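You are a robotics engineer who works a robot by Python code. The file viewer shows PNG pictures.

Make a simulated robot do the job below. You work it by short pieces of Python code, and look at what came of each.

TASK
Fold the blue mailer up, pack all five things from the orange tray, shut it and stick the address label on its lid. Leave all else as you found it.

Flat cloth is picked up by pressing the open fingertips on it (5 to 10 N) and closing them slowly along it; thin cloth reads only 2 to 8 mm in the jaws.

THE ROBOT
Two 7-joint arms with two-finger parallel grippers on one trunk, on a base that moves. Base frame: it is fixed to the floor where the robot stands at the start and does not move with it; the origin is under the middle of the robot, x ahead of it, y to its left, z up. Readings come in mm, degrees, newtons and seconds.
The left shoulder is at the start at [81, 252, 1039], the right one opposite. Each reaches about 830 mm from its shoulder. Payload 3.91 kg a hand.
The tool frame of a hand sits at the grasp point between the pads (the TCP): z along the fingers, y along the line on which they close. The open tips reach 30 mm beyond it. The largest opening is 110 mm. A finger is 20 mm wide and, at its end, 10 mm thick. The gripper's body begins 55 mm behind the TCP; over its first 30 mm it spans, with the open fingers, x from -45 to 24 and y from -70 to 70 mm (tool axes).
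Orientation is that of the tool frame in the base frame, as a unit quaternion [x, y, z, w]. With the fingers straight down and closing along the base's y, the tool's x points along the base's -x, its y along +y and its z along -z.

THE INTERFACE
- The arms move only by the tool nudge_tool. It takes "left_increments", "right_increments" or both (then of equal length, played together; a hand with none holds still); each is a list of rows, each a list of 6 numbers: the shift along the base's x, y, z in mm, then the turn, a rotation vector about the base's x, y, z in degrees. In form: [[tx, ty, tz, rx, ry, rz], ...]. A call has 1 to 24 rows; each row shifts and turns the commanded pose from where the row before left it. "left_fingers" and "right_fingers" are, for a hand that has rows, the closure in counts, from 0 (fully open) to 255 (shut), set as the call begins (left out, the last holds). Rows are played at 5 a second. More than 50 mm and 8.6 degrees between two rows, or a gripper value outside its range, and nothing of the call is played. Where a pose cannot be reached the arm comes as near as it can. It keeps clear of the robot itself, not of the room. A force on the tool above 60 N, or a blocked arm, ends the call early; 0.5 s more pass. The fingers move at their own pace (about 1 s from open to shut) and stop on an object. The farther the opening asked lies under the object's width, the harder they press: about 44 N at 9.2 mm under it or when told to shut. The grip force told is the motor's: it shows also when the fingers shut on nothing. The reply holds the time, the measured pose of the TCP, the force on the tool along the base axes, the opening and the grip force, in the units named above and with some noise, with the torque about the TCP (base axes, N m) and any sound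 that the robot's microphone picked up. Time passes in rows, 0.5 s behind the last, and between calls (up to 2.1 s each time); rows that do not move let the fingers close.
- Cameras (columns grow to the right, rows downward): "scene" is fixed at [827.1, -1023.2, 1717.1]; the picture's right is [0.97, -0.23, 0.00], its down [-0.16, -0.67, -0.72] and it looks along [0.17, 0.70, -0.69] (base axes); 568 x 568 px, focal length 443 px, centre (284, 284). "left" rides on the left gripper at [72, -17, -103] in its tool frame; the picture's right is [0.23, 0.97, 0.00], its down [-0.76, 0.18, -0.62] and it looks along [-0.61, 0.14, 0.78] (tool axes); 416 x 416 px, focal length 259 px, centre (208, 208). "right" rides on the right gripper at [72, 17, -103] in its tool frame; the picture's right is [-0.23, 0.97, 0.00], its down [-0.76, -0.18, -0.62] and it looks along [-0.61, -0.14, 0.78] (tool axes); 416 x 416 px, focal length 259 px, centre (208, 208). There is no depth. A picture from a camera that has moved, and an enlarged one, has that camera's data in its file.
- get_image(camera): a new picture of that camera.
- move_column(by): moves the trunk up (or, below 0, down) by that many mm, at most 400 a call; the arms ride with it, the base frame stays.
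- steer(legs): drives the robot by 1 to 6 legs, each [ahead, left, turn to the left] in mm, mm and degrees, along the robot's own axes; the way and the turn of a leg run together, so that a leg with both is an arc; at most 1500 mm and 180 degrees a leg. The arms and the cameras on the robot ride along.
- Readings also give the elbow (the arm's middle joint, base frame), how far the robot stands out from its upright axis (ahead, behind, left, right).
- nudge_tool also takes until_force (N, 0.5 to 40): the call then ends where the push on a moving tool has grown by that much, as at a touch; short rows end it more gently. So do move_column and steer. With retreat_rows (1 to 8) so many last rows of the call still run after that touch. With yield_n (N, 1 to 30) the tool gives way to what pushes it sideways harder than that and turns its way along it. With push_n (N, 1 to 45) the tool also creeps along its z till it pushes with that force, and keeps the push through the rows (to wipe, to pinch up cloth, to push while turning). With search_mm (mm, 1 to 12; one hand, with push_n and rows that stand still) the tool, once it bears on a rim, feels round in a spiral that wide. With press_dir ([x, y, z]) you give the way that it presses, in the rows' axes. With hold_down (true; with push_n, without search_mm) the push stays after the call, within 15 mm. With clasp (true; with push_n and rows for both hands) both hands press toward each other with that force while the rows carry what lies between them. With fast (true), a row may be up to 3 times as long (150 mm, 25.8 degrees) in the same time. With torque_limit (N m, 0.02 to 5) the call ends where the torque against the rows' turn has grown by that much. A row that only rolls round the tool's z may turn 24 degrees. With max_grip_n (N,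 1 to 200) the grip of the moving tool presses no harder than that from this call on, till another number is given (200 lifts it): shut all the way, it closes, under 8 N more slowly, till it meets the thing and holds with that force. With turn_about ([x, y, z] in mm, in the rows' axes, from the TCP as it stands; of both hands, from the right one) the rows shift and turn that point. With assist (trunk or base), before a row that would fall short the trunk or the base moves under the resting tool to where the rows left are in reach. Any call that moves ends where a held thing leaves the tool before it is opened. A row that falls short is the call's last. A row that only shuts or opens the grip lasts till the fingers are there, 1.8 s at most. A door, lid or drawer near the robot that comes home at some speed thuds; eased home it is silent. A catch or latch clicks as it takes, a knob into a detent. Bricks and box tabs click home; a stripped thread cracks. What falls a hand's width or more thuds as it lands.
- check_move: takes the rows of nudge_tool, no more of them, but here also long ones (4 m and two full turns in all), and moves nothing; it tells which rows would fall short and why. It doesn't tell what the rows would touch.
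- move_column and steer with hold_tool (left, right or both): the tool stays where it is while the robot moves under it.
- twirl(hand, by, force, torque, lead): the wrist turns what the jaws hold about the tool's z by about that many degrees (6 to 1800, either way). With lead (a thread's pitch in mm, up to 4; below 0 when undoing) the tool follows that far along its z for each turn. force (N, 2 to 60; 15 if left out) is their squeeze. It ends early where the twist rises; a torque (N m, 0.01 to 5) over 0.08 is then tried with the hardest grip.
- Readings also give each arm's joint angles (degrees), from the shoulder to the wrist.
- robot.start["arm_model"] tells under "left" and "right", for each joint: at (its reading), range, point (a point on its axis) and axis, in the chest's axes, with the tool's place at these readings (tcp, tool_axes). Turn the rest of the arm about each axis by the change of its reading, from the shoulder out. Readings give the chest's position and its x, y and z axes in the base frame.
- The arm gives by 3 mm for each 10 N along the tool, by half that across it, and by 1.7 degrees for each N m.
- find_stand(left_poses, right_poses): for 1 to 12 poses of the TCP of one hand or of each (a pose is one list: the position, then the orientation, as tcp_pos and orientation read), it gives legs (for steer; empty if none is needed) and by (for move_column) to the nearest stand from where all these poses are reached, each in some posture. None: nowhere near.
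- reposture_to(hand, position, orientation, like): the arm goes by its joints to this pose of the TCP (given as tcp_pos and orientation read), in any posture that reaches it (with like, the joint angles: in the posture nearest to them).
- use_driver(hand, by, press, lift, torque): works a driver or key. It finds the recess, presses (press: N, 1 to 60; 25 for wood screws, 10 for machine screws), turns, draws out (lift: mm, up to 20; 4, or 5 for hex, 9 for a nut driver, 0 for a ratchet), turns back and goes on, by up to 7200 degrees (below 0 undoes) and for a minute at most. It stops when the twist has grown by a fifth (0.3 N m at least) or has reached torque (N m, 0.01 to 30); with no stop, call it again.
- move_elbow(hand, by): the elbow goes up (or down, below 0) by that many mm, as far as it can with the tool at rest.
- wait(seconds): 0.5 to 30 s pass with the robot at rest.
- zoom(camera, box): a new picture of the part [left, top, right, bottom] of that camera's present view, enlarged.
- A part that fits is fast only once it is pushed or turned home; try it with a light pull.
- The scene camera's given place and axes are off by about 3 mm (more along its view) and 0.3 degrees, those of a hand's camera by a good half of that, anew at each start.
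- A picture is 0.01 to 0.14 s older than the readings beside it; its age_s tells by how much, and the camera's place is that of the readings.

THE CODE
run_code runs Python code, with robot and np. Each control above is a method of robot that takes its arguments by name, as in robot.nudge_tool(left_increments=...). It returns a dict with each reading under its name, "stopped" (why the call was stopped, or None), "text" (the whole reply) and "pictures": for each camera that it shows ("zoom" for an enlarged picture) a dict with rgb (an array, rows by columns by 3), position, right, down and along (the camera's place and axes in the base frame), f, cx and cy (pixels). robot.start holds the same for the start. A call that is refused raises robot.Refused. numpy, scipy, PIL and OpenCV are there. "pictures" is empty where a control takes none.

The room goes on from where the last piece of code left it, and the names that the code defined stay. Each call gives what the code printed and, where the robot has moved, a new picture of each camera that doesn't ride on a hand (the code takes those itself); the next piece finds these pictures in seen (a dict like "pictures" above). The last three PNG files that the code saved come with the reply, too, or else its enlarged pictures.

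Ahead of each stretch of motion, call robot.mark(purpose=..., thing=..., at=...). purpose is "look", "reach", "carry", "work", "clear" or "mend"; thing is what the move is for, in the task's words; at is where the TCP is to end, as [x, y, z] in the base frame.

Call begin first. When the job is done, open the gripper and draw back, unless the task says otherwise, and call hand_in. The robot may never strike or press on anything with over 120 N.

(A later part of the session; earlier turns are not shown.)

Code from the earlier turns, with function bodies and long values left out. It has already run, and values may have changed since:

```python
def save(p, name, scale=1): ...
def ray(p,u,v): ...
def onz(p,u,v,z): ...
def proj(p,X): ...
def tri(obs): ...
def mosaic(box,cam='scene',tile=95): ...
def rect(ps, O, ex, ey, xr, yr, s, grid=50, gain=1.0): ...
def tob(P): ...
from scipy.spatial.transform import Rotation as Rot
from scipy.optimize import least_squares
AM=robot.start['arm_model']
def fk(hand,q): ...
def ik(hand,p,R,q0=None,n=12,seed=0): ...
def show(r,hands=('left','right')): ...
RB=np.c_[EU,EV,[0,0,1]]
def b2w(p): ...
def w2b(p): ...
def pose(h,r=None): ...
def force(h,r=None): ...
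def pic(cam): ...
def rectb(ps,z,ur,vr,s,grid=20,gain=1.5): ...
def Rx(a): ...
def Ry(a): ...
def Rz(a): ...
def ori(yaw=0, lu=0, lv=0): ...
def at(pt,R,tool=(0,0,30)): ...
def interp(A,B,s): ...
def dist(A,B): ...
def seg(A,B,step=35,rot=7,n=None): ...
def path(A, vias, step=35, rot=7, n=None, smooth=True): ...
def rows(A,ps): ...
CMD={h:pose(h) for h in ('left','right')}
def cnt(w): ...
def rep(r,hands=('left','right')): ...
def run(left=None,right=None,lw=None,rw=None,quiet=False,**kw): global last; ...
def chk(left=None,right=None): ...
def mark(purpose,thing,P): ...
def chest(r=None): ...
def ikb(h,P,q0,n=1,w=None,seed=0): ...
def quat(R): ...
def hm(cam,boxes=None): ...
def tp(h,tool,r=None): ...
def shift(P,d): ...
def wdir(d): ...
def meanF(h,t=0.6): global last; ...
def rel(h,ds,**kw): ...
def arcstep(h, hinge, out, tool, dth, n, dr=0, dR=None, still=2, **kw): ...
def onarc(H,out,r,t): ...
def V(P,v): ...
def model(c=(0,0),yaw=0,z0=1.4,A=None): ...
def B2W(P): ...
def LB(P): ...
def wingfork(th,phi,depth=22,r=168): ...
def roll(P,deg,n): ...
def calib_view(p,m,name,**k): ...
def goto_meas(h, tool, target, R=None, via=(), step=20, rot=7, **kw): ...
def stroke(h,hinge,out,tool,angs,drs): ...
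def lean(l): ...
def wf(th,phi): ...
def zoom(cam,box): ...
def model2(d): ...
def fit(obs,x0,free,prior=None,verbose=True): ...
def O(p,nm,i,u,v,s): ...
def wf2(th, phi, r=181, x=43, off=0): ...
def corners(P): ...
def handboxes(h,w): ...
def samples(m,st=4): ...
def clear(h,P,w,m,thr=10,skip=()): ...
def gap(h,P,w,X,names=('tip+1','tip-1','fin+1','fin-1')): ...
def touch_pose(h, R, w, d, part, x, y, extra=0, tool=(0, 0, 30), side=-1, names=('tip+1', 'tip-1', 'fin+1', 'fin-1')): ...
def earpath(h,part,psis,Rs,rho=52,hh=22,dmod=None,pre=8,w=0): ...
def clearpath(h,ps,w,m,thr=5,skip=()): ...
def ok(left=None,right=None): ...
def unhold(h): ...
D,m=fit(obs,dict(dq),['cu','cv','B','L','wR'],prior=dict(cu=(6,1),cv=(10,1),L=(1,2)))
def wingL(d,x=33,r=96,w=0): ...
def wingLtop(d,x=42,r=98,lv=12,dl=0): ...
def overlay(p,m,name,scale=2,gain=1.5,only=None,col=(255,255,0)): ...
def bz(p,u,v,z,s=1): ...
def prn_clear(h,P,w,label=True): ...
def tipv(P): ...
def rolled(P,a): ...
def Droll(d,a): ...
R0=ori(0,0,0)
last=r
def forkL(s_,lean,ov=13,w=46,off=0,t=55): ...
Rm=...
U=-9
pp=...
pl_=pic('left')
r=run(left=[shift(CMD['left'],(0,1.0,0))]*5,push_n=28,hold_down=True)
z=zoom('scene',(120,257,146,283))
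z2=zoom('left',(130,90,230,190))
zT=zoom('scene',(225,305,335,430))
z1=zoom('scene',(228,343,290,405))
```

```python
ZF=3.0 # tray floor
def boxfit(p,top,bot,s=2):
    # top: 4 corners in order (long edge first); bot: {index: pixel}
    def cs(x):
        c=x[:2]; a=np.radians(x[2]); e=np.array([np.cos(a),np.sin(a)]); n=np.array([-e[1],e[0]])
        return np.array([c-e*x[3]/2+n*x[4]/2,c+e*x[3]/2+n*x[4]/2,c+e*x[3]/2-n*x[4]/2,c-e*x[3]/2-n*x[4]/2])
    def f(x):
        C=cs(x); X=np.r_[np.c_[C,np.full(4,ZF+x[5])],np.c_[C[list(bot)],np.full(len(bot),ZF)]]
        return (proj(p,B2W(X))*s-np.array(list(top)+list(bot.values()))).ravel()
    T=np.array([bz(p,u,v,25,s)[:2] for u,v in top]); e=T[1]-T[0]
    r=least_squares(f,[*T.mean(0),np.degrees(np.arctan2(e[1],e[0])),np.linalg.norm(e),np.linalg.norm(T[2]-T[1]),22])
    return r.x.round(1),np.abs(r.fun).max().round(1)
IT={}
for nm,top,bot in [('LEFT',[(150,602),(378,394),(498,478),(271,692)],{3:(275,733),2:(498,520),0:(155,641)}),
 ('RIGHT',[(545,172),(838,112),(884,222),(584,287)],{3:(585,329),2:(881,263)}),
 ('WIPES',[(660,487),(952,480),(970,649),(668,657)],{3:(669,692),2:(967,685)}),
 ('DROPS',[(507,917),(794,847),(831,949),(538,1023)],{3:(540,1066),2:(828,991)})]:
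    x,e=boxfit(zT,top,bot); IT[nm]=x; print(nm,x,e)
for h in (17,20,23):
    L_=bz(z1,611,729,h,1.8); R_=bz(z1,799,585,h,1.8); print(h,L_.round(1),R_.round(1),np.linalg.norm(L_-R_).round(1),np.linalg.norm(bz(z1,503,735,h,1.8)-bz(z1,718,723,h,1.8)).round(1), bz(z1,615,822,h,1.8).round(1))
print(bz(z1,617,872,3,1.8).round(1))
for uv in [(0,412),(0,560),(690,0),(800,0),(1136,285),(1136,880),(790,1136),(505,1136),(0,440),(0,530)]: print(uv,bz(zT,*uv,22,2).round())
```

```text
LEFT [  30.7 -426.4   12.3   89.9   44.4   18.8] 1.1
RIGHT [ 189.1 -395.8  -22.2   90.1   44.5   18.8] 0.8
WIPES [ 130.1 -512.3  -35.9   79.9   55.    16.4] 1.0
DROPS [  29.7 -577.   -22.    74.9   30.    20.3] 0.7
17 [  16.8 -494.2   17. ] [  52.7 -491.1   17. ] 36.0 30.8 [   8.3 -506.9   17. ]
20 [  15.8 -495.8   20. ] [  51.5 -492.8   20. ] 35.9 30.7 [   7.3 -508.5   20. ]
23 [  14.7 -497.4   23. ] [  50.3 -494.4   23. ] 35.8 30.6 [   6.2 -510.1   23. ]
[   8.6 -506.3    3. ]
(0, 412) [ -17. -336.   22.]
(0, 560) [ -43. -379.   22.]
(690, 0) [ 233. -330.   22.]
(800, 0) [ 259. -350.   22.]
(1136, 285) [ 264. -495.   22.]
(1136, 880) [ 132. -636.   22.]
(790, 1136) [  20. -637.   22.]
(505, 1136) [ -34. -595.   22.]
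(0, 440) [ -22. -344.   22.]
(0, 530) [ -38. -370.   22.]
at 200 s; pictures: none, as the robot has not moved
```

```python
IT['CASE']=np.array([34,-494,5,66.5,30.6,16])
am=robot.start['arm_model']
for h in ('left','right'):
    print(h,{k:(v if k!='joints' else None) for k,v in am[h].items()} if isinstance(am[h],dict) else am[h])
    if isinstance(am[h],dict) and 'joints' in am[h]:
        for j in am[h]['joints']: print(j)
```

```text
left {'at': [62.32, 110.64, -17.49, 113.96, 111.62, -93.88, 16.47], 'range': [[-66.0, 170.0], [-23.0, 147.0], [-147.0, 147.0], [2.0, 144.0], [-164.0, 164.0], [-115.0, 115.0], [-172.0, 172.0]], 'point': [[20.0, 182.0, 0.0], [20.0, 252.0, 0.0], [-11.2, 345.4, 16.3], [-63.1, 566.6, 75.9], [11.4, 565.7, 146.7], [170.0, 506.6, 269.1], [200.4, 506.6, 223.3]], 'axis': [[0.0, -1.0, 0.0], [0.4645, 0.0, 0.8856], [0.3122, -0.9358, -0.1638], [0.6508, 0.3362, -0.6808], [-0.7593, 0.2832, -0.5859], [-0.2358, -0.9589, -0.1579], [-0.5538, -0.0009, 0.8326]], 'slides': [False, False, False, False, False, False, False], 'tcp': [275.2, 506.7, 110.9], 'tool_axes': [[-0.8326, 0.0003, -0.5538], [-0.0003, 1.0, 0.0009], [0.5538, 0.0009, -0.8326]]}
right {'at': [127.48, 36.0, -61.33, 118.5, -71.12, 115.16, -92.44], 'range': [[-66.0, 170.0], [-23.0, 147.0], [-147.0, 147.0], [2.0, 144.0], [-164.0, 164.0], [-115.0, 115.0], [-172.0, 172.0]], 'point': [[20.0, -182.0, 0.0], [20.0, -252.0, 0.0], [84.1, -310.7, 49.2], [237.2, -426.3, 184.7], [235.8, -342.7, 244.5], [193.3, -153.8, 322.9], [223.8, -153.8, 277.1]], 'axis': [[0.0, -1.0, 0.0], [0.6086, 0.0, -0.7935], [0.642, -0.5877, 0.4924], [-0.7577, -0.3882, 0.5246], [-0.2034, 0.9043, 0.3754], [-0.8319, 0.0426, -0.5533], [0.5538, 0.0, -0.8327]], 'slides': [False, False, False, False, False, False, False], 'tcp': [298.5,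 -153.8, 164.7], 'tool_axes': [[-0.8327, 0.0, -0.5538], [0.0, 1.0, 0.0], [0.5538, 0.0, -0.8327]]}
at 200 s; pictures: none, as the robot has not moved
```

```python
def Raxis(a,deg): return Rot.from_rotvec(np.asarray(a,float)/np.linalg.norm(a)*np.radians(deg)).as_matrix()
def wingP(d,side,x=52,y=104,phi=36,flip=False):
    m=model2(d); fr=m['w'+side][1]; up=m['L'][1][1]; e=fr[1]
    a=np.radians(phi); z=-(up*np.cos(a)+e*np.sin(a)); xx=e*np.cos(a)-up*np.sin(a)
    if flip: xx=-xx
    return at(fr[0]+x*e+y*up,np.c_[xx,np.cross(z,xx),z],tool=(0,0,15))
def tuckP(d,b=45,s=85,phi=40):
    fr=model2(d)['T'][1]; up=fr[1]; e=fr[2]*np.sign(fr[2][1])
    a=np.radians(phi); z=-(up*np.cos(a)+e*np.sin(a)); xx=e*np.cos(a)-up*np.sin(a)
    return at(fr[0]+b*up+s*e,np.c_[xx,np.cross(z,xx),z],tool=(0,0,15))
def lid(d,alpha,B=88,**k): return dict(d,B=B,L=180-B-alpha,**k)
def track(h,Ps,q0):
    out=[]; q=np.array(q0,float); A=Ps[0]
    for P in Ps:
        for Q in seg(A,P,80,25):
            q,e,el,wr=ikb(h,Q,q)[0]
        A=P; rg=np.array(AM[h]['range']); mg=np.minimum(q-rg[:,0],rg[:,1]-q)
        out.append('e%.0f m%d(q%d)'%(e,mg.min(),mg.argmin()+1))
    return out
qL=last['left_joint angles']; qR=last['right_joint angles']
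for cu,cv in [(-10,-66),(40,-66),(80,-66),(80,-20),(120,-40)]:
    d=dict(D,cu=cu,cv=cv,wR=0)
    L_=[CMD['left'],tuckP(lid(d,92)),tuckP(lid(d,92,T=75)),wingP(lid(d,92),'L'),wingP(lid(d,92,wL=94),'L'),wingP(lid(d,42,wL=94),'L'),at((cu-60,cv,130),ori(-90,-15,0)),at((139,276,72),ori(-80,-70,0)),at((cu-30,cv,92),ori(-90,-80,0))]
    print(cu,cv,'L',track('left',L_,qL))
    for flip in (False,True):
        R_=[CMD['right'],wingP(lid(d,92),'R',flip=flip),wingP(lid(d,92,wR=94),'R',flip=flip),wingP(lid(d,42,wR=94),'R',flip=flip),at((cu+95,cv-85,35),ori(0,5,-35)),at((cu+92,cv,35),ori(-90,22,0))]
        print('     R',flip,track('right',R_,qR))
```

```text
-10 -66 L ['e0 m34(q6)', 'e0 m41(q4)', 'e0 m9(q4)', 'e0 m41(q4)', 'e0 m20(q4)', 'e0 m31(q4)', 'e0 m21(q2)', 'e0 m34(q4)', 'e0 m22(q2)']
     R False ['e0 m30(q4)', 'e91 m0(q3)', 'e0 m7(q4)', 'e80 m0(q6)', 'e0 m19(q7)', 'e0 m30(q6)']
     R True ['e0 m30(q4)', 'e0 m44(q4)', 'e0 m7(q4)', 'e80 m0(q6)', 'e43 m0(q3)', 'e0 m30(q6)']
40 -66 L ['e0 m34(q6)', 'e0 m45(q6)', 'e0 m17(q4)', 'e0 m46(q6)', 'e0 m27(q6)', 'e0 m34(q4)', 'e0 m24(q2)', 'e0 m34(q4)', 'e0 m22(q2)']
     R False ['e0 m30(q4)', 'e101 m0(q3)', 'e0 m16(q4)', 'e66 m0(q6)', 'e0 m12(q7)', 'e0 m19(q2)']
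     R True ['e0 m30(q4)', 'e0 m46(q6)', 'e0 m16(q4)', 'e66 m0(q6)', 'e43 m0(q3)', 'e160 m0(q3)']
80 -66 L ['e0 m34(q6)', 'e0 m42(q6)', 'e0 m25(q4)', 'e0 m43(q6)', 'e0 m30(q6)', 'e0 m34(q2)', 'e0 m25(q2)', 'e0 m34(q4)', 'e0 m22(q2)']
     R False ['e0 m30(q4)', 'e109 m0(q3)', 'e0 m24(q4)', 'e62 m0(q3)', 'e0 m4(q7)', 'e20 m8(q4)']
     R True ['e0 m30(q4)', 'e0 m44(q6)', 'e0 m24(q4)', 'e62 m0(q3)', 'e42 m0(q3)', 'e165 m0(q3)']
80 -20 L ['e0 m34(q6)', 'e0 m41(q6)', 'e0 m23(q4)', 'e0 m42(q6)', 'e0 m30(q6)', 'e0 m33(q4)', 'e0 m32(q2)', 'e0 m34(q4)', 'e0 m28(q2)']
     R False ['e0 m30(q4)', 'e97 m0(q3)', 'e0 m27(q4)', 'e45 m0(q3)', 'e0 m8(q7)', 'e30 m8(q2)']
     R True ['e0 m30(q4)', 'e0 m46(q6)', 'e0 m27(q4)', 'e45 m0(q3)', 'e38 m0(q3)', 'e162 m0(q3)']
120 -40 L ['e0 m34(q6)', 'e0 m38(q6)', 'e0 m31(q4)', 'e0 m39(q6)', 'e0 m33(q6)', 'e0 m38(q2)', 'e0 m29(q2)', 'e0 m34(q4)', 'e0 m25(q2)']
     R False ['e0 m30(q4)', 'e112 m0(q3)', 'e0 m31(q5)', 'e53 m0(q3)', 'e6 m0(q7)', 'e52 m8(q4)']
     R True ['e0 m30(q4)', 'e0 m42(q6)', 'e0 m30(q5)', 'e53 m0(q3)', 'e40 m0(q3)', 'e169 m0(q3)']
at 200 s; pictures: none, as the robot has not moved
```

```python
d=dict(D,cu=50,cv=-66,wR=0)
for nm,P in [('now',CMD['right']),('w0',wingP(lid(d,92),'R')),('w0flip',wingP(lid(d,92),'R',flip=True)),('w94',wingP(lid(d,92,wR=94),'R')),('w94flip',wingP(lid(d,92,wR=94),'R',flip=True)),('end',wingP(lid(d,42,wR=94),'R')),('endflip',wingP(lid(d,42,wR=94),'R',flip=True))]:
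    print(nm,tipv(P).round(),'z',P[1][:,2].round(2),'x',P[1][:,0].round(2))
    for q,e,el,wr in ikb('right',P,qR,n=14): print('    ',q.round().astype(int),el.round(),wr.round())
print('left',np.round(qL))
for nm,P in [('w0',wingP(lid(d,92),'L')),('end',wingP(lid(d,42,wL=94),'L'))]:
    print(nm,tipv(P).round(),'z',P[1][:,2].round(2),'x',P[1][:,0].round(2))
    for q,e,el,wr in ikb('left',P,qL,n=8): print('    ',q.round().astype(int),el.round(),wr.round())
```

```text
now [ -14. -186.   32.] z [-0.01  0.01 -1.  ] x [-1.   -0.    0.01]
     [  77   44 -100  114 -115   74 -106] [-116. -463.  349.] [ -12. -189.  252.]
w0 [ 135. -222.  169.] z [-0.03  0.59 -0.81] x [-0.02 -0.81 -0.59]
     [ 83  51 -84  84 -66  67 114] [-130. -492.  391.] [ 142. -351.  347.]
w0flip [ 135. -222.  169.] z [-0.03  0.59 -0.81] x [0.02 0.81 0.59]
     [ 80  51 -79  84 -68  69 -65] [-132. -491.  381.] [ 142. -351.  347.]
     [ 75  50 -72  84 -72  72 -64] [-135. -488.  365.] [ 142. -352.  347.]
w94 [  92. -176.  171.] z [ 0.56 -0.04 -0.83] x [-0.83  0.06 -0.56]
     [  94   44 -104  125 -138   79  -86] [ -95. -461.  422.] [ -30. -167.  353.]
w94flip [  92. -176.  171.] z [ 0.56 -0.04 -0.83] x [ 0.83 -0.06  0.56]
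     [  92   44 -101  125 -138   80   93] [ -97. -462.  413.] [ -30. -167.  353.]
     [  85   45  -93  125 -140   83   89] [-105. -465.  388.] [ -30. -167.  353.]
     [ 88  45 -96 125  41 -82 -90] [-102. -464.  397.] [ -30. -167.  353.]
end [  35. -176.  107.] z [ 0.99 -0.04 -0.11] x [-0.1   0.06 -0.99]
endflip [  35. -176.  107.] z [ 0.99 -0.04 -0.11] x [ 0.1  -0.06  0.99]
     [ 15  39 -63 120 -64 -69 -85] [-315. -442.  180.] [-184. -167.  130.]
     [ -22  -22   -1  120 -135    8  -62] [-487. -126.  172.] [-184. -167.  130.]
     [  2  32 -48 120 -67 -57 -91] [-370. -411.  159.] [-184. -167.  130.]
     [ -7  24 -36 120 -70 -45 -97] [-416. -370.  146.] [-184. -167.  130.]
     [ 22  42 -73 120 -61 -74 -82] [-285. -451.  193.] [-184. -167.  130.]
left [ 83.  25. -99. 109.  70. -81.  87.]
w0 [135.  90. 169.] z [-0.03 -0.59 -0.81] x [-0.02  0.81 -0.59]
     [ 74  36 -69  87  96 -69 -47] [-90. 424. 338.] [142. 220. 347.]
end [ 35.  44. 107.] z [ 0.99  0.04 -0.11] x [-0.1  -0.06 -0.99]
     [ 14  15 -64 108 -70 -69  84] [-314.  315.  126.] [-184.   35.  130.]
     [ 32  20 -84 108 -59 -87  92] [-226.  340.  156.] [-183.   35.  130.]
     [  8  12 -58 108 -74 -63  82] [-344.  299.  121.] [-184.   35.  130.]
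     [ 18  17 -69 108 -68 -74  86] [-291.  324.  132.] [-184.   35.  130.]
at 200 s; pictures: none, as the robot has not moved
```

```python
ps=pic('scene')
print('stand base',bz(ps,718,685,0,2).round(),bz(ps,1010,928,0,2).round(),[bz(ps,830,482,h,2).round() for h in (150,200,250)])
CU,CV=50,-45
def grip(nm,z=7,lean=0,off=0):
    x=IT[nm]; R=Rz(x[2])@ori(0,lean,0); return at(np.array([x[0],x[1],z])+Rz(x[2])@np.array([off,0,0]),R)
PL={'DROPS':at((CU-40,CV-48,7),ori(90)),'CASE':at((CU-40,CV+45,7),ori(90)),'WIPES':at((CU+19,CV,7),ori(0,-8,0)),'RIGHT':at((CU+19,CV-69,7),ori(0,-8,0)),'LEFT':at((CU+19,CV+69,7),ori(0,-8,0))}
qn=[77,44,-100,114,65,-74,74]
d=dict(D,cu=CU,cv=CV,wR=0)
for nm in PL:
    print(nm,track('right',[CMD['right'],grip(nm,100,-8*(nm not in('DROPS','CASE'))),grip(nm),shift(PL[nm],(0,0,110)),PL[nm]],qn))
R_=[CMD['right'],wingP(lid(d,92),'R'),wingP(lid(d,92,wR=94),'R'),wingP(lid(d,42,wR=94),'R'),at((CU+95,CV-85,35),ori(0,5,-35)),at((CU+95,CV-60,35),ori(60,12,-25))]
print(track('right',R_,qn))
A=at((-5,-340,130),ori(-8)); Bp=grip('DROPS',110)
qa=ikb('right',A,qR)[0][0]; qb=ikb('right',Bp,qn)[0][0]; print(qa.round(),qb.round())
cp,C=chest(); m=model2(dict(d,wR=10))
for s in np.linspace(0,1,11):
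    p,R,pts=fk('right',qa+(qb-qa)*s); P=(w2b(C@p+cp),RB.T@C@R); print(round(s,1),tipv(P).round(),P[1][:,2].round(2),clear('right',P,45,m,thr=80))
```

```text
stand base [ 302. -523.    0.] [ 315. -943.    0.] [array([ 581., -436.,  150.]), array([ 523., -472.,  200.]), array([ 466., -508.,  250.])]
DROPS ['e0 m30(q4)', 'e0 m40(q6)', 'e0 m48(q6)', 'e0 m33(q4)', 'e0 m37(q6)']
CASE ['e0 m30(q4)', 'e0 m39(q6)', 'e0 m47(q6)', 'e0 m35(q6)', 'e0 m34(q2)']
WIPES ['e0 m30(q4)', 'e0 m41(q6)', 'e0 m43(q6)', 'e0 m35(q6)', 'e0 m37(q6)']
RIGHT ['e0 m30(q4)', 'e0 m40(q6)', 'e0 m41(q6)', 'e0 m36(q6)', 'e0 m38(q6)']
LEFT ['e0 m30(q4)', 'e0 m34(q4)', 'e0 m45(q6)', 'e0 m31(q2)', 'e0 m29(q2)']
['e0 m30(q4)', 'e0 m41(q6)', 'e0 m20(q4)', 'e0 m25(q4)', 'e0 m45(q6)', 'e0 m39(q6)']
[  83.   70.  -90.  120. -103.   80. -121.] [ 65.  78. -70.  84.  85. -76.  27.]
0.0 [  -5. -340.  130.] [ 0.  0. -1.] []
0.1 [   2. -274.  144.] [-0.02  0.39 -0.92] []
0.2 [  38. -230.  185.] [ 0.1   0.69 -0.72] [(57.0, 'tip+1', 'wR'), (61.5, 'fin+1', 'wR')]
0.3 [  98. -225.  235.] [ 0.34  0.81 -0.48] [(30.1, 'tip+1', 'wR'), (57.6, 'fin+1', 'wR'), (58.4, 'tip-1', 'wR'), (73.0, 'tip+1', 'L'), (75.5, 'tip+1', 'T'), (76.5, 'fin-1', 'wR')]
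0.4 [ 166. -265.  274.] [ 0.62  0.73 -0.29] [(70.2, 'tip-1', 'wR')]
0.5 [ 221. -344.  287.] [ 0.85  0.48 -0.22] []
0.6 [ 244. -440.  268.] [ 0.94  0.16 -0.29] []
0.7 [ 228. -527.  224.] [ 0.87 -0.12 -0.48] []
0.8 [ 177. -584.  171.] [ 0.64 -0.26 -0.72] []
0.9 [ 105. -599.  127.] [ 0.32 -0.22 -0.92] []
1.0 [  30. -577.  110.] [ 0.  0. -1.] []
at 200 s; pictures: none, as the robot has not moved
```

```python
CMD['left']=shift(pose('left'),(0,1.5,-10.5))
dN=dict(D,cu=CU,cv=CV,wR=10)
TP=tuckP(lid(dN,92,B=86)); WAIT=shift(TP,-120*TP[1][:,2]); print(tipv(TP).round(),tipv(WAIT).round())
pl=[shift(CMD['left'],(0,0,12))]; pl+=path(pl[0],[at((-10,80,110),ori(-5)),at((0,175,210),ori(-40,0,15)),WAIT],step=42,rot=8)
sl=np.array([CU-D['cu'],CV-D['cv'],0]); n=len(pl)
fr_=np.clip((np.arange(n)-2)/5,0,1); fr_=fr_*fr_*(3-2*fr_)
pr=[shift(CMD['right'],sl*f_) for f_ in fr_]
for P,f_ in zip(pl,fr_):
    c=clear('left',P,34,model2(dict(D,cu=D['cu']+sl[0]*f_,cv=D['cv']+sl[1]*f_)),thr=20); print(tipv(P).round(),round(f_,2),c)
print(ok(left=pl,right=pr))
```

```text
[141.  30. 267.] [145. 107. 358.]
[-7. 72. 79.] 0.0 [(-0.0, 'tip-1', 'iL'), (-0.0, 'tip-1', 'tL'), (3.0, 'tip-1', 'sL'), (10.0, 'tip-1', 'eBL'), (14.5, 'tip-1', 'eFL')]
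[ -9.  85. 114.] 0.0 []
[ -7. 103. 134.] 0.0 []
[ -5. 122. 154.] 0.1 []
[ -3. 141. 174.] 0.35 []
[ -1. 160. 194.] 0.65 []
[  6. 171. 214.] 0.9 []
[ 25. 163. 235.] 1.0 []
[ 46. 154. 255.] 1.0 []
[ 66. 145. 276.] 1.0 []
[ 86. 135. 296.] 1.0 []
[106. 126. 317.] 1.0 []
[125. 117. 338.] 1.0 []
[145. 107. 358.] 1.0 []
True
at 200 s; pictures: scene
```

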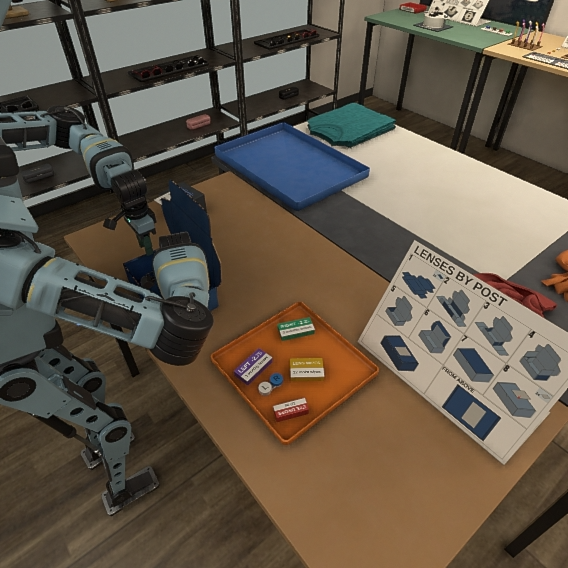

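```python
pl=[shift(CMD['left'],(0,0,12))]; pl+=path(pl[0],[at((-10,78,105),ori(-3)),at((25,110,240),ori(-45,0,20)),WAIT],step=42,rot=8)
n=len(pl); fr_=np.clip((np.arange(n)-1)/5,0,1); fr_=fr_*fr_*(3-2*fr_)
pr=[shift(CMD['right'],sl*f_) for f_ in fr_]
bad=[c for P,f_ in list(zip(pl,fr_))[2:] for c in clear('left',P,34,model2(dict(D,cu=D['cu']+sl[0]*f_,cv=D['cv']+sl[1]*f_)),thr=20)]
print(bad)
if not bad and ok(left=pl,right=pr):
    mark('carry','blue mailer',pr[-1])
    r=run(left=pl,right=pr)
    CMD['left']=(pose('left')[0],CMD['left'][1])
    D.update(cu=CU,cv=CV,wR=10)
    pl_=pic('left'); overlay(pl_,model2(D),'l.png',2,2.0)
    z=zoom('scene',(100,150,270,320)); overlay(z,model2(D),'s.png',1.5,1.8)
```

```text
[]
t=203.3 stopped=None
  left tip [141.6 109.9 357. ] err [-3.5  2.3 -1.4] 0.9 F [0.6 0.3 0. ] M [-0.    0.02 -0.03] w 34.0 g 0.1 q [94, 40, -69, 88, 112, -78, -41]
  right tip [  46.  -164.4   33.2] err [0.4 0.8 0.9] 0.5 F [0.5 0.8 1.7] M [-0.09 -0.09  0.02] w 9.1 g 30.3 q [68, 37, -84, 101, -116, 83, -116]
  > left joints allow a turn about the tool's z of: [130.0, -240.0]
  > right joints allow a turn about the tool's z of: [320.0, -60.0]
  > stops so far: 1, the hardest at 63 N
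at 203 s; pictures: scene, l.png, s.png
```

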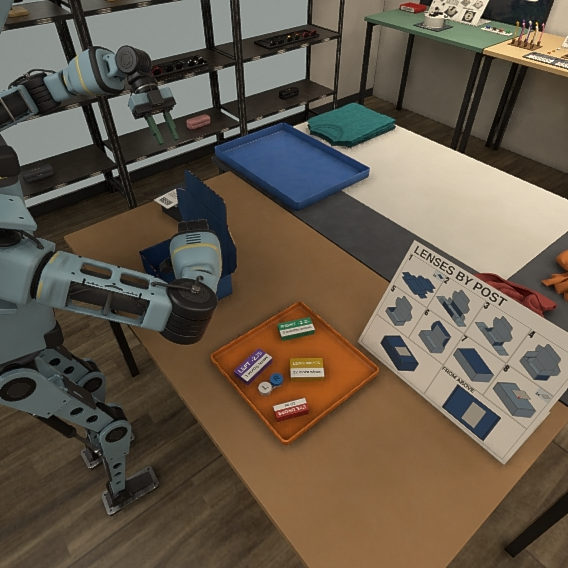

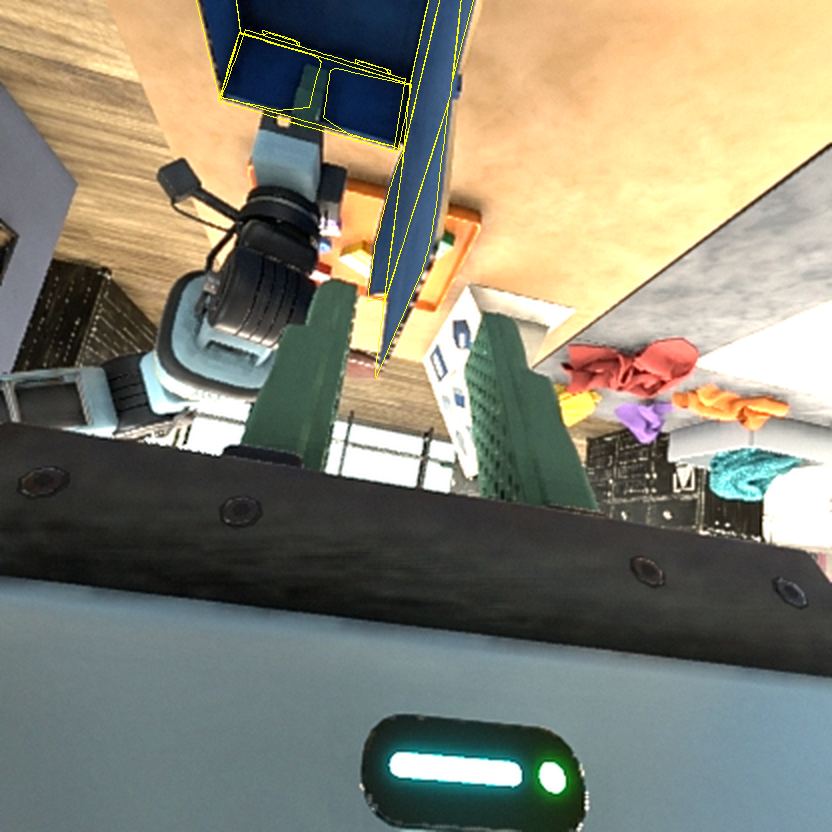

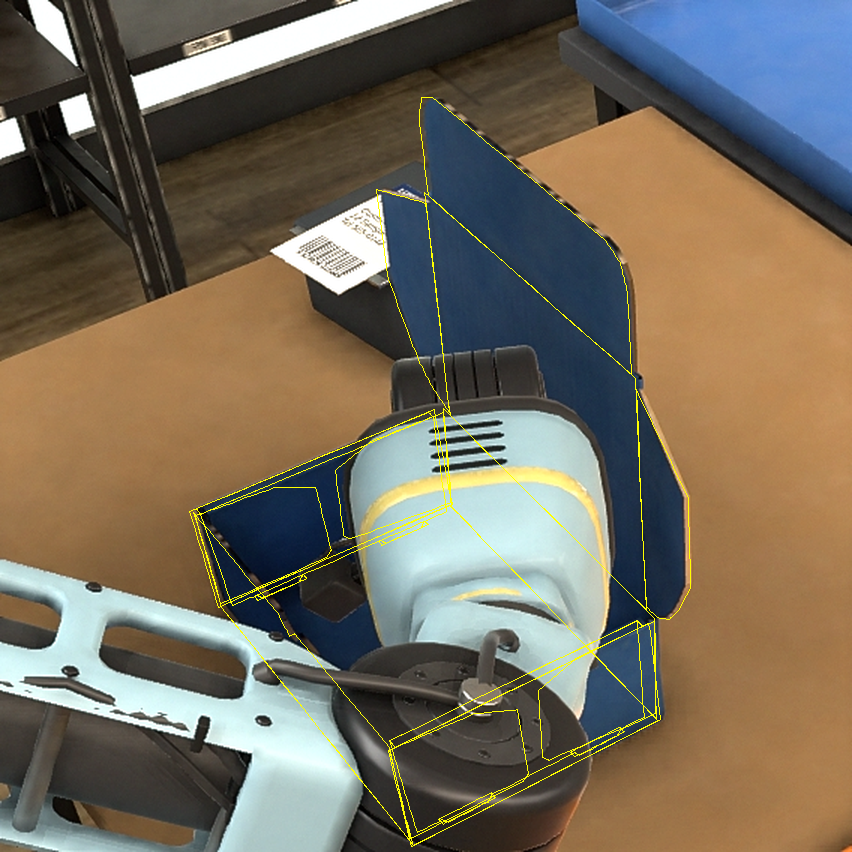

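```python
G=grip('DROPS',z=8); PRE=grip('DROPS',z=95)
pr=[shift(CMD['right'],(0,0,3))]; pr+=path(pr[0],[at((46,-166,100),ori(0)),at((25,-300,128),ori(-5)),at((10,-420,130),ori(-10))],step=45)
mark('reach','eye drops',G)
if ok(right=pr):
    r=run(right=pr,rw=44)
    try:
        r=robot.reposture_to(hand='right',position=[float(x) for x in b2w(PRE[0])],orientation=[float(x) for x in quat(PRE[1])],like=[65.,78.,-70.,84.,85.,-76.,27.]); last=r
        CMD['right']=PRE; rep(r,('right',))
    except robot.Refused as e: print('refused',e)
```

```text
t=205.6 stopped=None
  right tip [  10.  -418.1  132.3] err [0.1 1.8 2.3] 0.2 F [ 1.2 -0.1 -0.3] M [0.02 0.04 0.02] w 43.9 g 0.1 q [70, 76, -74, 112, -101, 81, -135]
  > right joints allow a turn about the tool's z of: [300.0, -30.0]
  > stops so far: 1, the hardest at 63 N
t=211.0 stopped=None
  right tip [  28.6 -576.8   95.3] err [-1.1  0.3  0.3] 0.2 F [-0.3  0.6 -0.2] M [0.01 0.02 0.01] w 43.9 g 0.1 q [64, 78, -70, 83, 84, -74, 27]
  > stops so far: 1, the hardest at 63 N
at 211 s; pictures: scene
```

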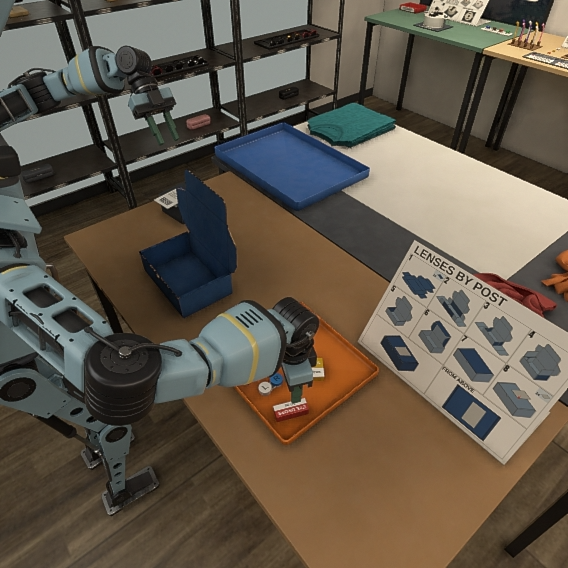

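```python
def itemmodel(IT,z0=ZF):
    m={}
    for nm,x in IT.items():
        a=np.radians(x[2]); e=np.array([np.cos(a),np.sin(a),0]); n=np.array([-e[1],e[0],0]); c=np.array([x[0],x[1],z0+x[5]])
        m[nm]=(np.array([c-e*x[3]/2+n*x[4]/2,c+e*x[3]/2+n*x[4]/2,c+e*x[3]/2-n*x[4]/2,c-e*x[3]/2-n*x[4]/2]),(c,e,n,np.array([0,0,1.])))
    return m
pr_=pic('right'); overlay(pr_,itemmodel(IT),'r.png',2.5,1.3)
zb=zoom('scene',(125,160,275,325)); overlay(zb,model2(D),'s.png',2,2.0)
overlay(zb,{},'s2.png',2,2.2)
```

```text
at 211 s; pictures: r.png, s.png, s2.png
```

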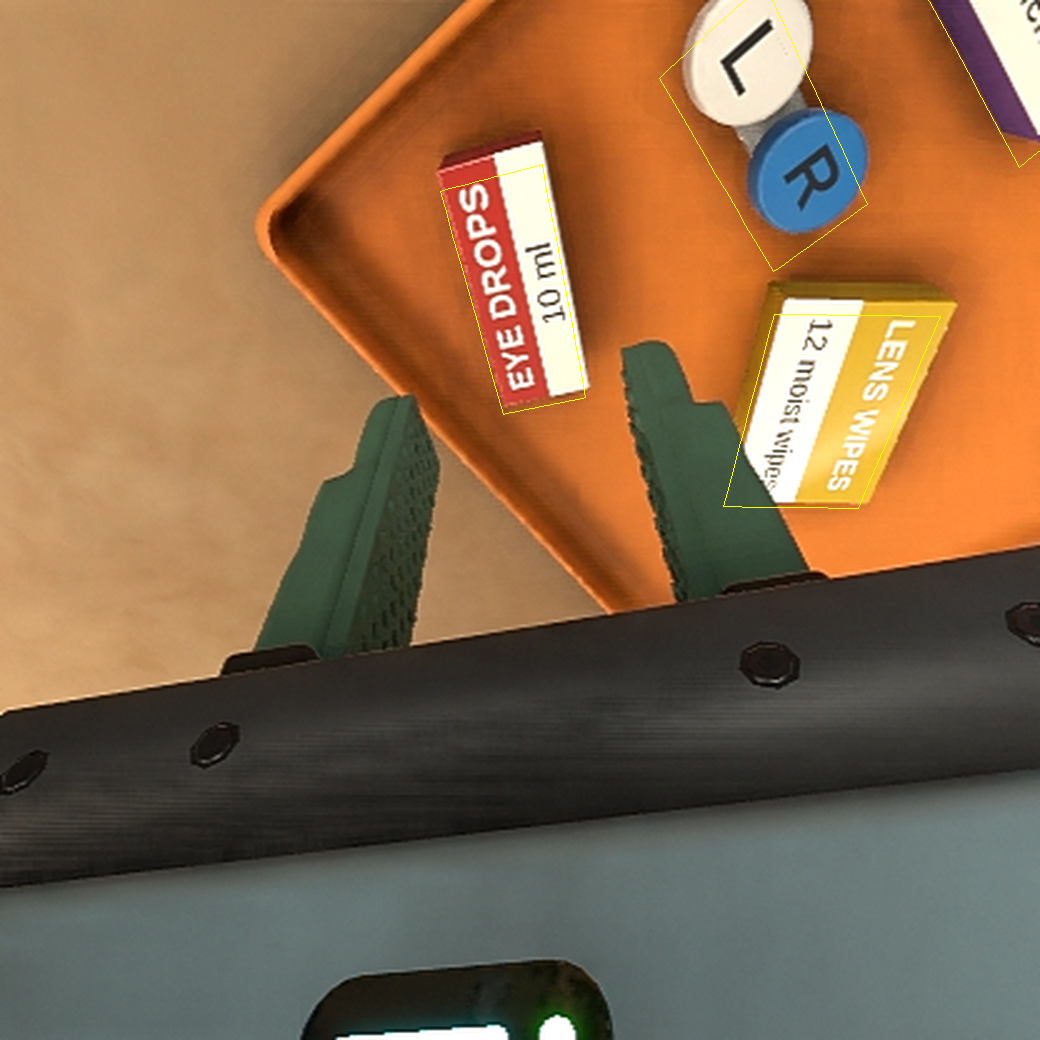

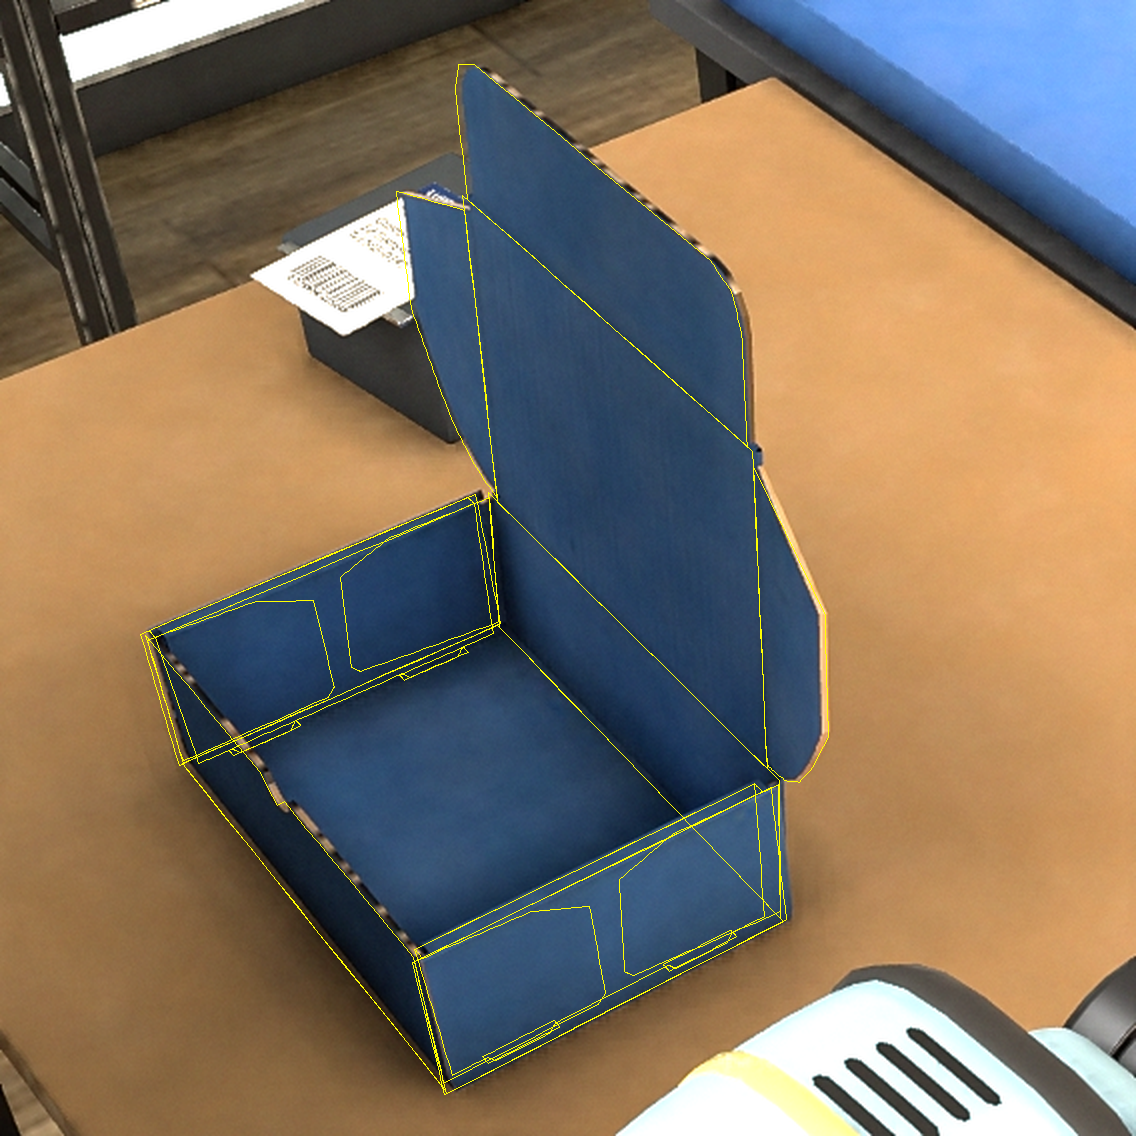

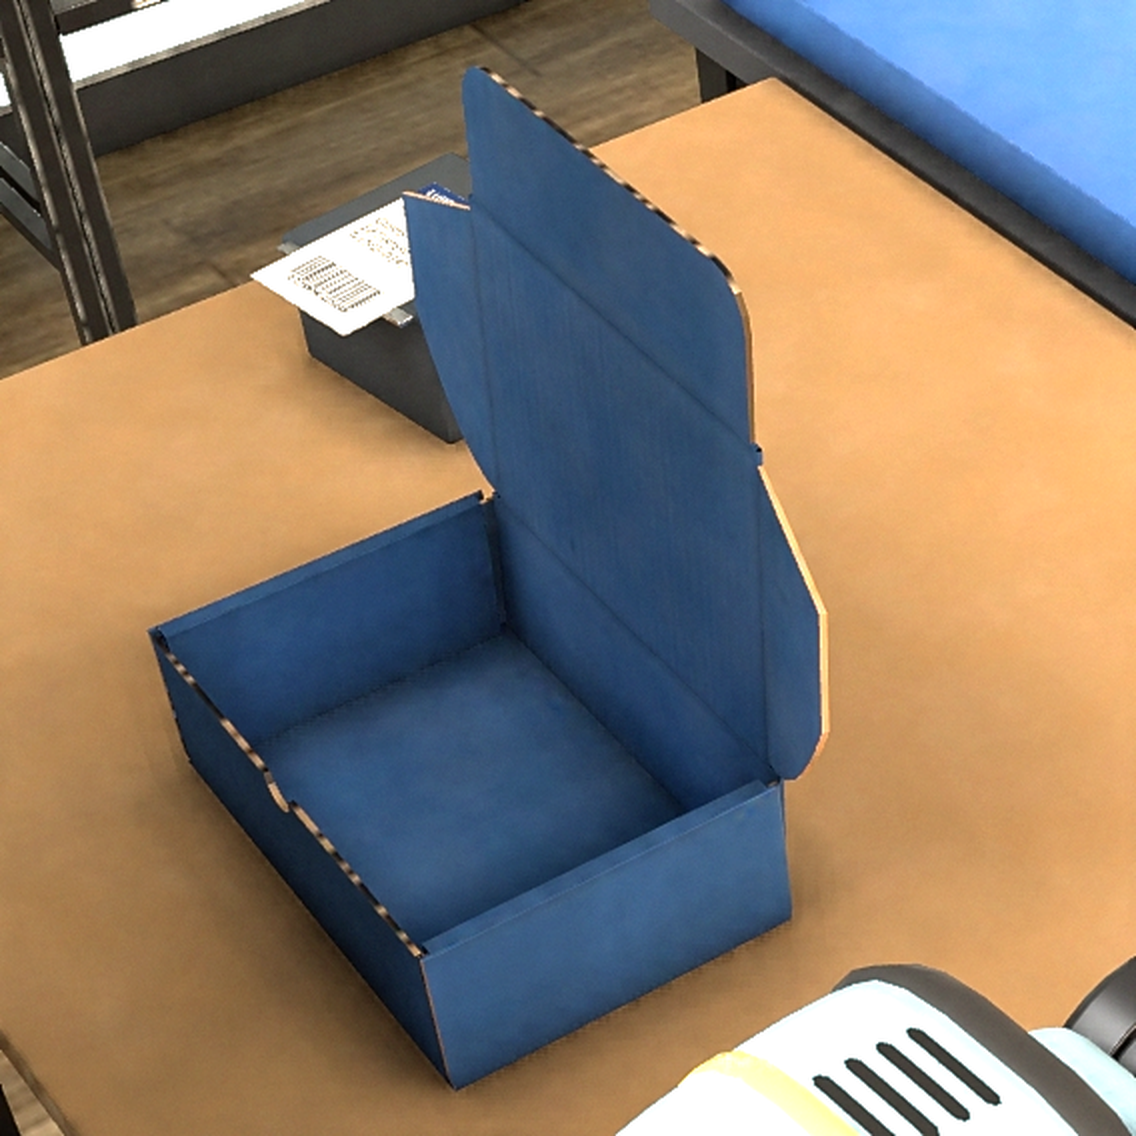

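```python
s=2.5
for nm,a,b in [('drops fl',(507,917),(543,141)),('drops bl',(794,847),(590,387)),('drops br',(831,949),(506,405)),('drops fr',(538,1023),(439,171)),('wipes a',(660,487),(957,302)),('wipes d',(668,657),(784,298)),('wipes b',(952,480),(869,503)),('R',(536,666),(812,175))]:
    X,res=tri([(zT,a[0]/2,a[1]/2),(pr_,b[0]/s,b[1]/s)]); print(nm,w2b(X).round(1),np.round(res,1))
for nm in ('DROPS','WIPES'): print(nm,itemmodel(IT)[nm][0].round(1))
```

```text
drops fl [  -1.2 -546.7   20.6] [2.7 2.7]
drops bl [  71.1 -574.9   17.8] [0.9 0.9]
drops br [  59.2 -603.4   19.2] [1.1 1.1]
drops fr [ -12.4 -575.2   21.4] [2.4 2.4]
wipes a [ 122.1 -456.1    3.1] [0.9 0.9]
wipes d [  85.9 -504.8    6.8] [0.9 0.9]
wipes b [ 182.8 -509.2   13.6] [1.2 1.2]
R [  56.8 -483.     2.6] [1.8 1.8]
DROPS [[ 6.000e-01 -5.491e+02  2.330e+01]
 [ 7.000e+01 -5.771e+02  2.330e+01]
 [ 5.880e+01 -6.049e+02  2.330e+01]
 [-1.060e+01 -5.769e+02  2.330e+01]]
WIPES [[ 113.9 -466.6   19.4]
 [ 178.6 -513.4   19.4]
 [ 146.3 -558.    19.4]
 [  81.6 -511.2   19.4]]
at 211 s; pictures: none, as the robot has not moved
```

```python
def cen(p,pts,z,s): 
    X=np.array([bz(p,u,v,z,s) for u,v in pts]); return X.round(1),X.mean(0).round(1)
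for z_ in (20,23,26):
    print(z_,cen(pr_,[(543,141),(590,387),(506,405),(439,171)],z_,2.5))
print('wipes',cen(pr_,[(957,302),(869,503),(784,298)],19.4,2.5)[0])
print('case',cen(pr_,[(745,55),(812,175)],19,2.5))
print('left',bz(pr_,1003,133,3,2.5).round(1), itemmodel(IT)['LEFT'][0].round(1))
print('tray corner',bz(pr_,255,232,22,2.5).round(1))
```

```text
20 (array([[  -3.6, -545.8,   20. ],
       [  69. , -574.5,   20. ],
       [  57.7, -603. ,   20. ],
       [ -14.6, -574.5,   20. ]]), array([  27.1, -574.5,   20. ]))
23 (array([[  -4. , -545.6,   23. ],
       [  67.5, -573.9,   23. ],
       [  56.4, -602. ,   23. ],
       [ -14.8, -573.9,   23. ]]), array([  26.3, -573.9,   23. ]))
26 (array([[  -4.5, -545.5,   26. ],
       [  66.1, -573.3,   26. ],
       [  55.1, -601. ,   26. ],
       [ -15.1, -573.3,   26. ]]), array([  25.4, -573.3,   26. ]))
wipes [[ 111.8 -461.1   19.4]
 [ 178.3 -509.1   19.4]
 [  78.2 -506.6   19.4]]
case (array([[  10.6, -491.4,   19. ],
       [  48.5, -486.8,   19. ]]), array([  29.6, -489.1,   19. ]))
left [  76.6 -432.2    3. ] [[ -17.9 -414.3   21.8]
 [  69.9 -395.1   21.8]
 [  79.3 -438.5   21.8]
 [  -8.5 -457.7   21.8]]
tray corner [ -33.9 -630.    22. ]
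at 211 s; pictures: none, as the robot has not moved
```

```python
for nm in IT: IT[nm]=IT[nm]+np.array([-3,3,0,0,0,0])
D.update(cu=52,cv=-45.5); CU,CV=52,-45.5; ZF=4.5
PL={'DROPS':at((CU-40,CV-48,7),ori(90)),'CASE':at((CU-40,CV+45,7),ori(90)),'WIPES':at((CU+19,CV,7),ori(0,-8,0)),'RIGHT':at((CU+19,CV-69,7),ori(0,-8,0)),'LEFT':at((CU+19,CV+69,7),ori(0,-8,0))}
def close(h,f,w=0):
    return run(**{h:[CMD[h]],h[0]+'w':w},max_grip_n=f)
def carrypath(nm,zc=104):
    A=CMD['right']; B=PL[nm]; a=tipv(A); b=tipv(B)
    mid=interp(A,B,0.55)[1]
    vias=[shift(A,(0,0,32)),at((a[0]*.4+b[0]*.6,min(-262,a[1]*.4+b[1]*.6),zc+4),interp(A,B,0.6)[1]),at((b[0],b[1],zc+4),B[1]),shift(B,(0,0,14))]
    return path(A,vias,step=42,rot=8.2)
G=grip('DROPS',z=9)
r=run(right=path(CMD['right'],[shift(G,(0,0,30)),G],step=24))
r=close('right',15)
pr_=pic('right'); overlay(pr_,{},'r.png',2,1.3)
pc=carrypath('DROPS')
for P in pc: print(tipv(P).round(),clear('right',P,30,model2(D),thr=12,skip=('floor',)))
```

```text
t=212.2 stopped=None
  right tip [  25.9 -574.2   10.2] err [-0.8 -0.2  1.2] 0.1 F [ 0.1  0.7 -0.7] M [-0.08  0.02  0.02] w 43.9 g 0.0 q [56, 72, -72, 76, 83, -64, 25]
  > right joints allow a turn about the tool's z of: [140.0, -190.0]
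  > stops so far: 1, the hardest at 63 N
t=213.6 stopped=None
  right tip [  25.9 -574.    10.3] err [-0.8  0.   1.3] 0.1 F [-1.3 -0.1 -0.4] M [-0.02 -0.   -0.03] w 29.0 g 12.2 q [56, 72, -72, 76, 83, -64, 25]
  > left_mean force: [-0.14, 0.15, 0.04]
  > right_mean force: [-0.07, 0.05, 0.01]
  > right joints allow a turn about the tool's z of: [140.0, -190.0]
  > stops so far: 1, the hardest at 63 N
[  26. -563.   42.] []
[  25. -531.   51.] []
[  24. -497.   59.] []
[  23. -463.   67.] []
[  22. -430.   75.] []
[  21. -396.   82.] []
[  20. -362.   90.] []
[  19. -328.   98.] []
[  18. -295.  106.] []
[  17. -261.  108.] []
[  16. -227.  108.] []
[  15. -193.  108.] []
[  14. -160.  108.] []
[  13. -126.  108.] []
[ 12. -97. 101.] []
[ 12. -94.  61.] [(11.3, 'tip+1', 'F')]
[ 12. -94.  21.] [(6.3, 'fin+1', 'F'), (11.3, 'tip+1', 'F')]
at 214 s; pictures: scene, r.png
```

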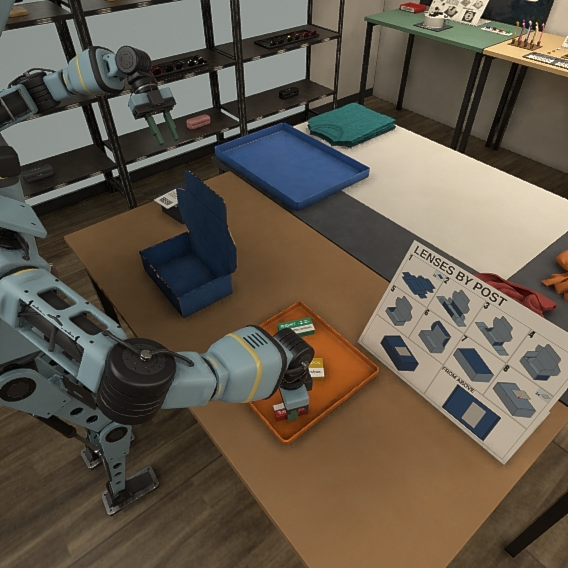

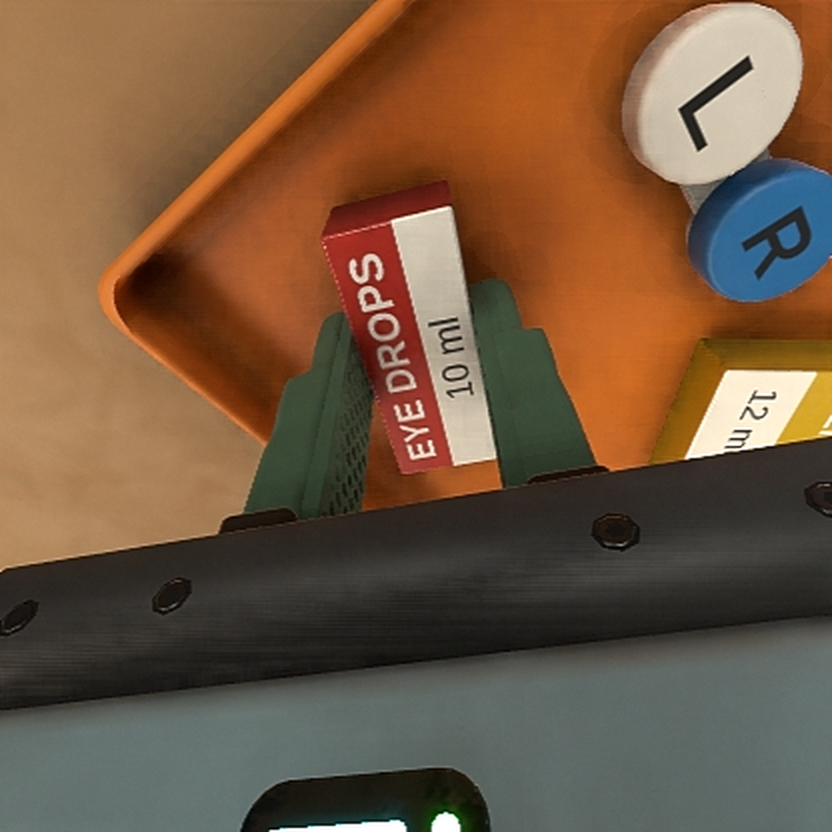

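```python
def carry(nm,thing,zc=104):
    pc=carrypath(nm,zc); B=PL[nm]
    pc=pc[:-1]+[shift(B,(0,0,28)),shift(B,(0,0,12))]
    mark('carry',thing,B)
    if not ok(right=pc): return
    r=run(right=pc,quiet=True)
    if r['stopped']: return
    print('at',tipv(pose('right')).round(1),force('right').round(1),r['right_width'])
    return run(right=[shift(B,(0,0,z)) for z in (7,3,0,-2.5)],until_force=3.5)
r=carry('DROPS','eye drops')
pr_=pic('right'); overlay(pr_,model2(D),'r.png',2,2.0,only=('floor','F','tR','tL'))
```

```text
at [ 12.8 -95.   15.8] [ 0.1 -0.3 -0.4] 29.0
t=219.0 stopped=stopped in row 4 (right hand): the force on the tool changed by as much as was asked; the commanded pose now lies on the row's line, as far along as the tool got
  right tip [ 11.7 -95.9   7.6] err [-0.3 -2.3  3.1] 0.2 F [0.2 1.3 1. ] M [ 0.01 -0.   -0.01] w 29.0 g 12.0 q [68, 27, -90, 100, 59, -82, -15]
  > right joints allow a turn about the tool's z of: [240.0, -170.0]
  > stops so far: 1, the hardest at 63 N
  > stopped in row 4 (right hand): the force on the tool changed by as much as was asked; the commanded pose now lies on the row's line, as far along as the tool got
at 219 s; pictures: scene, r.png
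```

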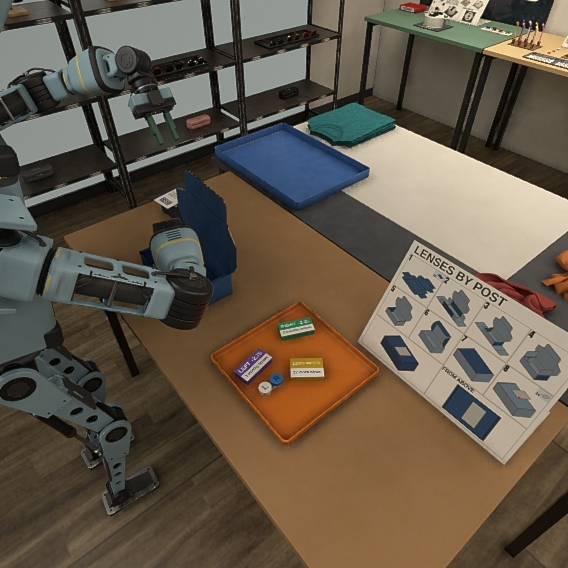

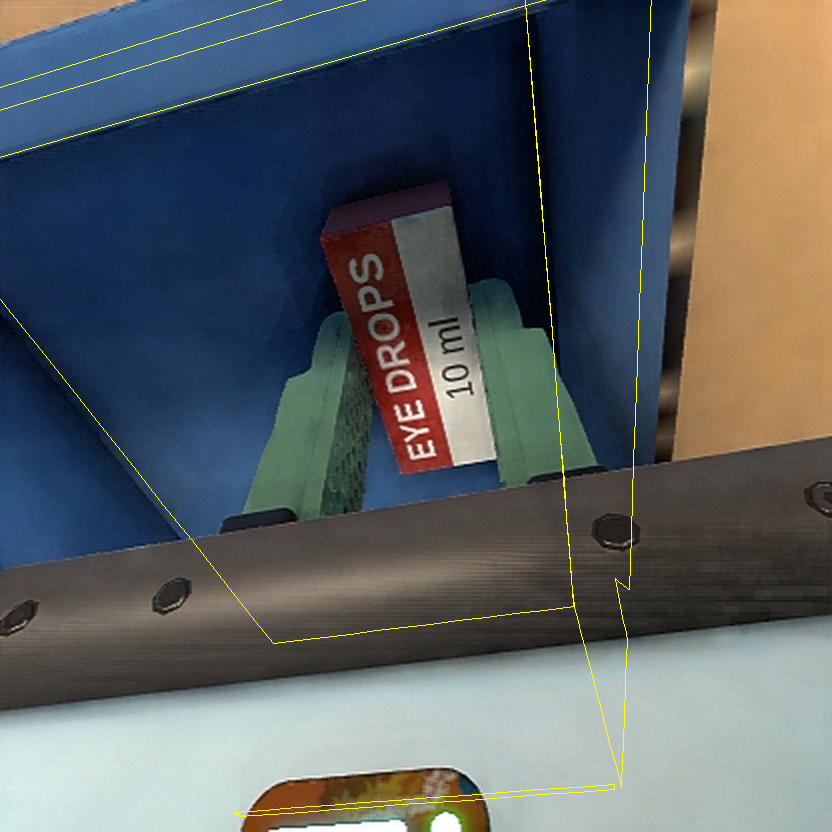

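```python
ZF=5.5
def fetch(nm,thing,wrel,wopen,G,zc=100,stop_at=None):
    A=CMD['right']; a=tipv(A); g=tipv(G)
    out=[shift(A,(0,0,1.5)),shift(A,(0,0,14)),shift(A,(0,0,50))]
    vias=[at((a[0],a[1],zc),A[1]),at((a[0]*.7+g[0]*.3,-245,zc+4),interp(A,G,0.45)[1]),shift(G,(0,0,52)),shift(G,(0,0,stop_at or 0))]
    rest=path(out[-1],vias,step=40,rot=8.2)
    bad=[c for P in out[1:] for c in clear('right',P,wrel,model2(D),thr=2,skip=('floor',))]+[c for P in rest[1:] for c in clear('right',P,wopen,model2(D),thr=4,skip=('floor',)) if c[2]!='table']
    if bad or not ok(right=out+rest): print('not run',bad); return
    mark('clear','mailer',at((a[0],a[1],zc),A[1]))
    r=run(right=out+rest[:1],rw=wrel,quiet=True)
    if r['stopped']: return r
    mark('reach',thing,G)
    return run(right=rest[1:],rw=wopen)
IT['CASE'][:3]=[30.5,-490,6]
G=grip('CASE',z=9)
r=fetch('CASE','lens case',37,44,G,stop_at=22)
pr_=pic('right'); overlay(pr_,itemmodel(IT,ZF),'r.png',2,1.3)
zb=zoom('scene',(135,225,245,335)); overlay(zb,{},'s.png',1.5,2.0)
```

```text
t=223.0 stopped=None
  right tip [  31.1 -487.2   34.8] err [0.6 2.7 3.8] 0.4 F [-0.4  0.3 -0.4] M [ 0.   -0.02 -0.01] w 44.0 g 0.1 q [60, 72, -74, 91, 77, -68, 14]
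  > right joints allow a turn about the tool's z of: [160.0, -180.0]
  > stops so far: 1, the hardest at 63 N
at 223 s; pictures: scene, r.png, s.png
```

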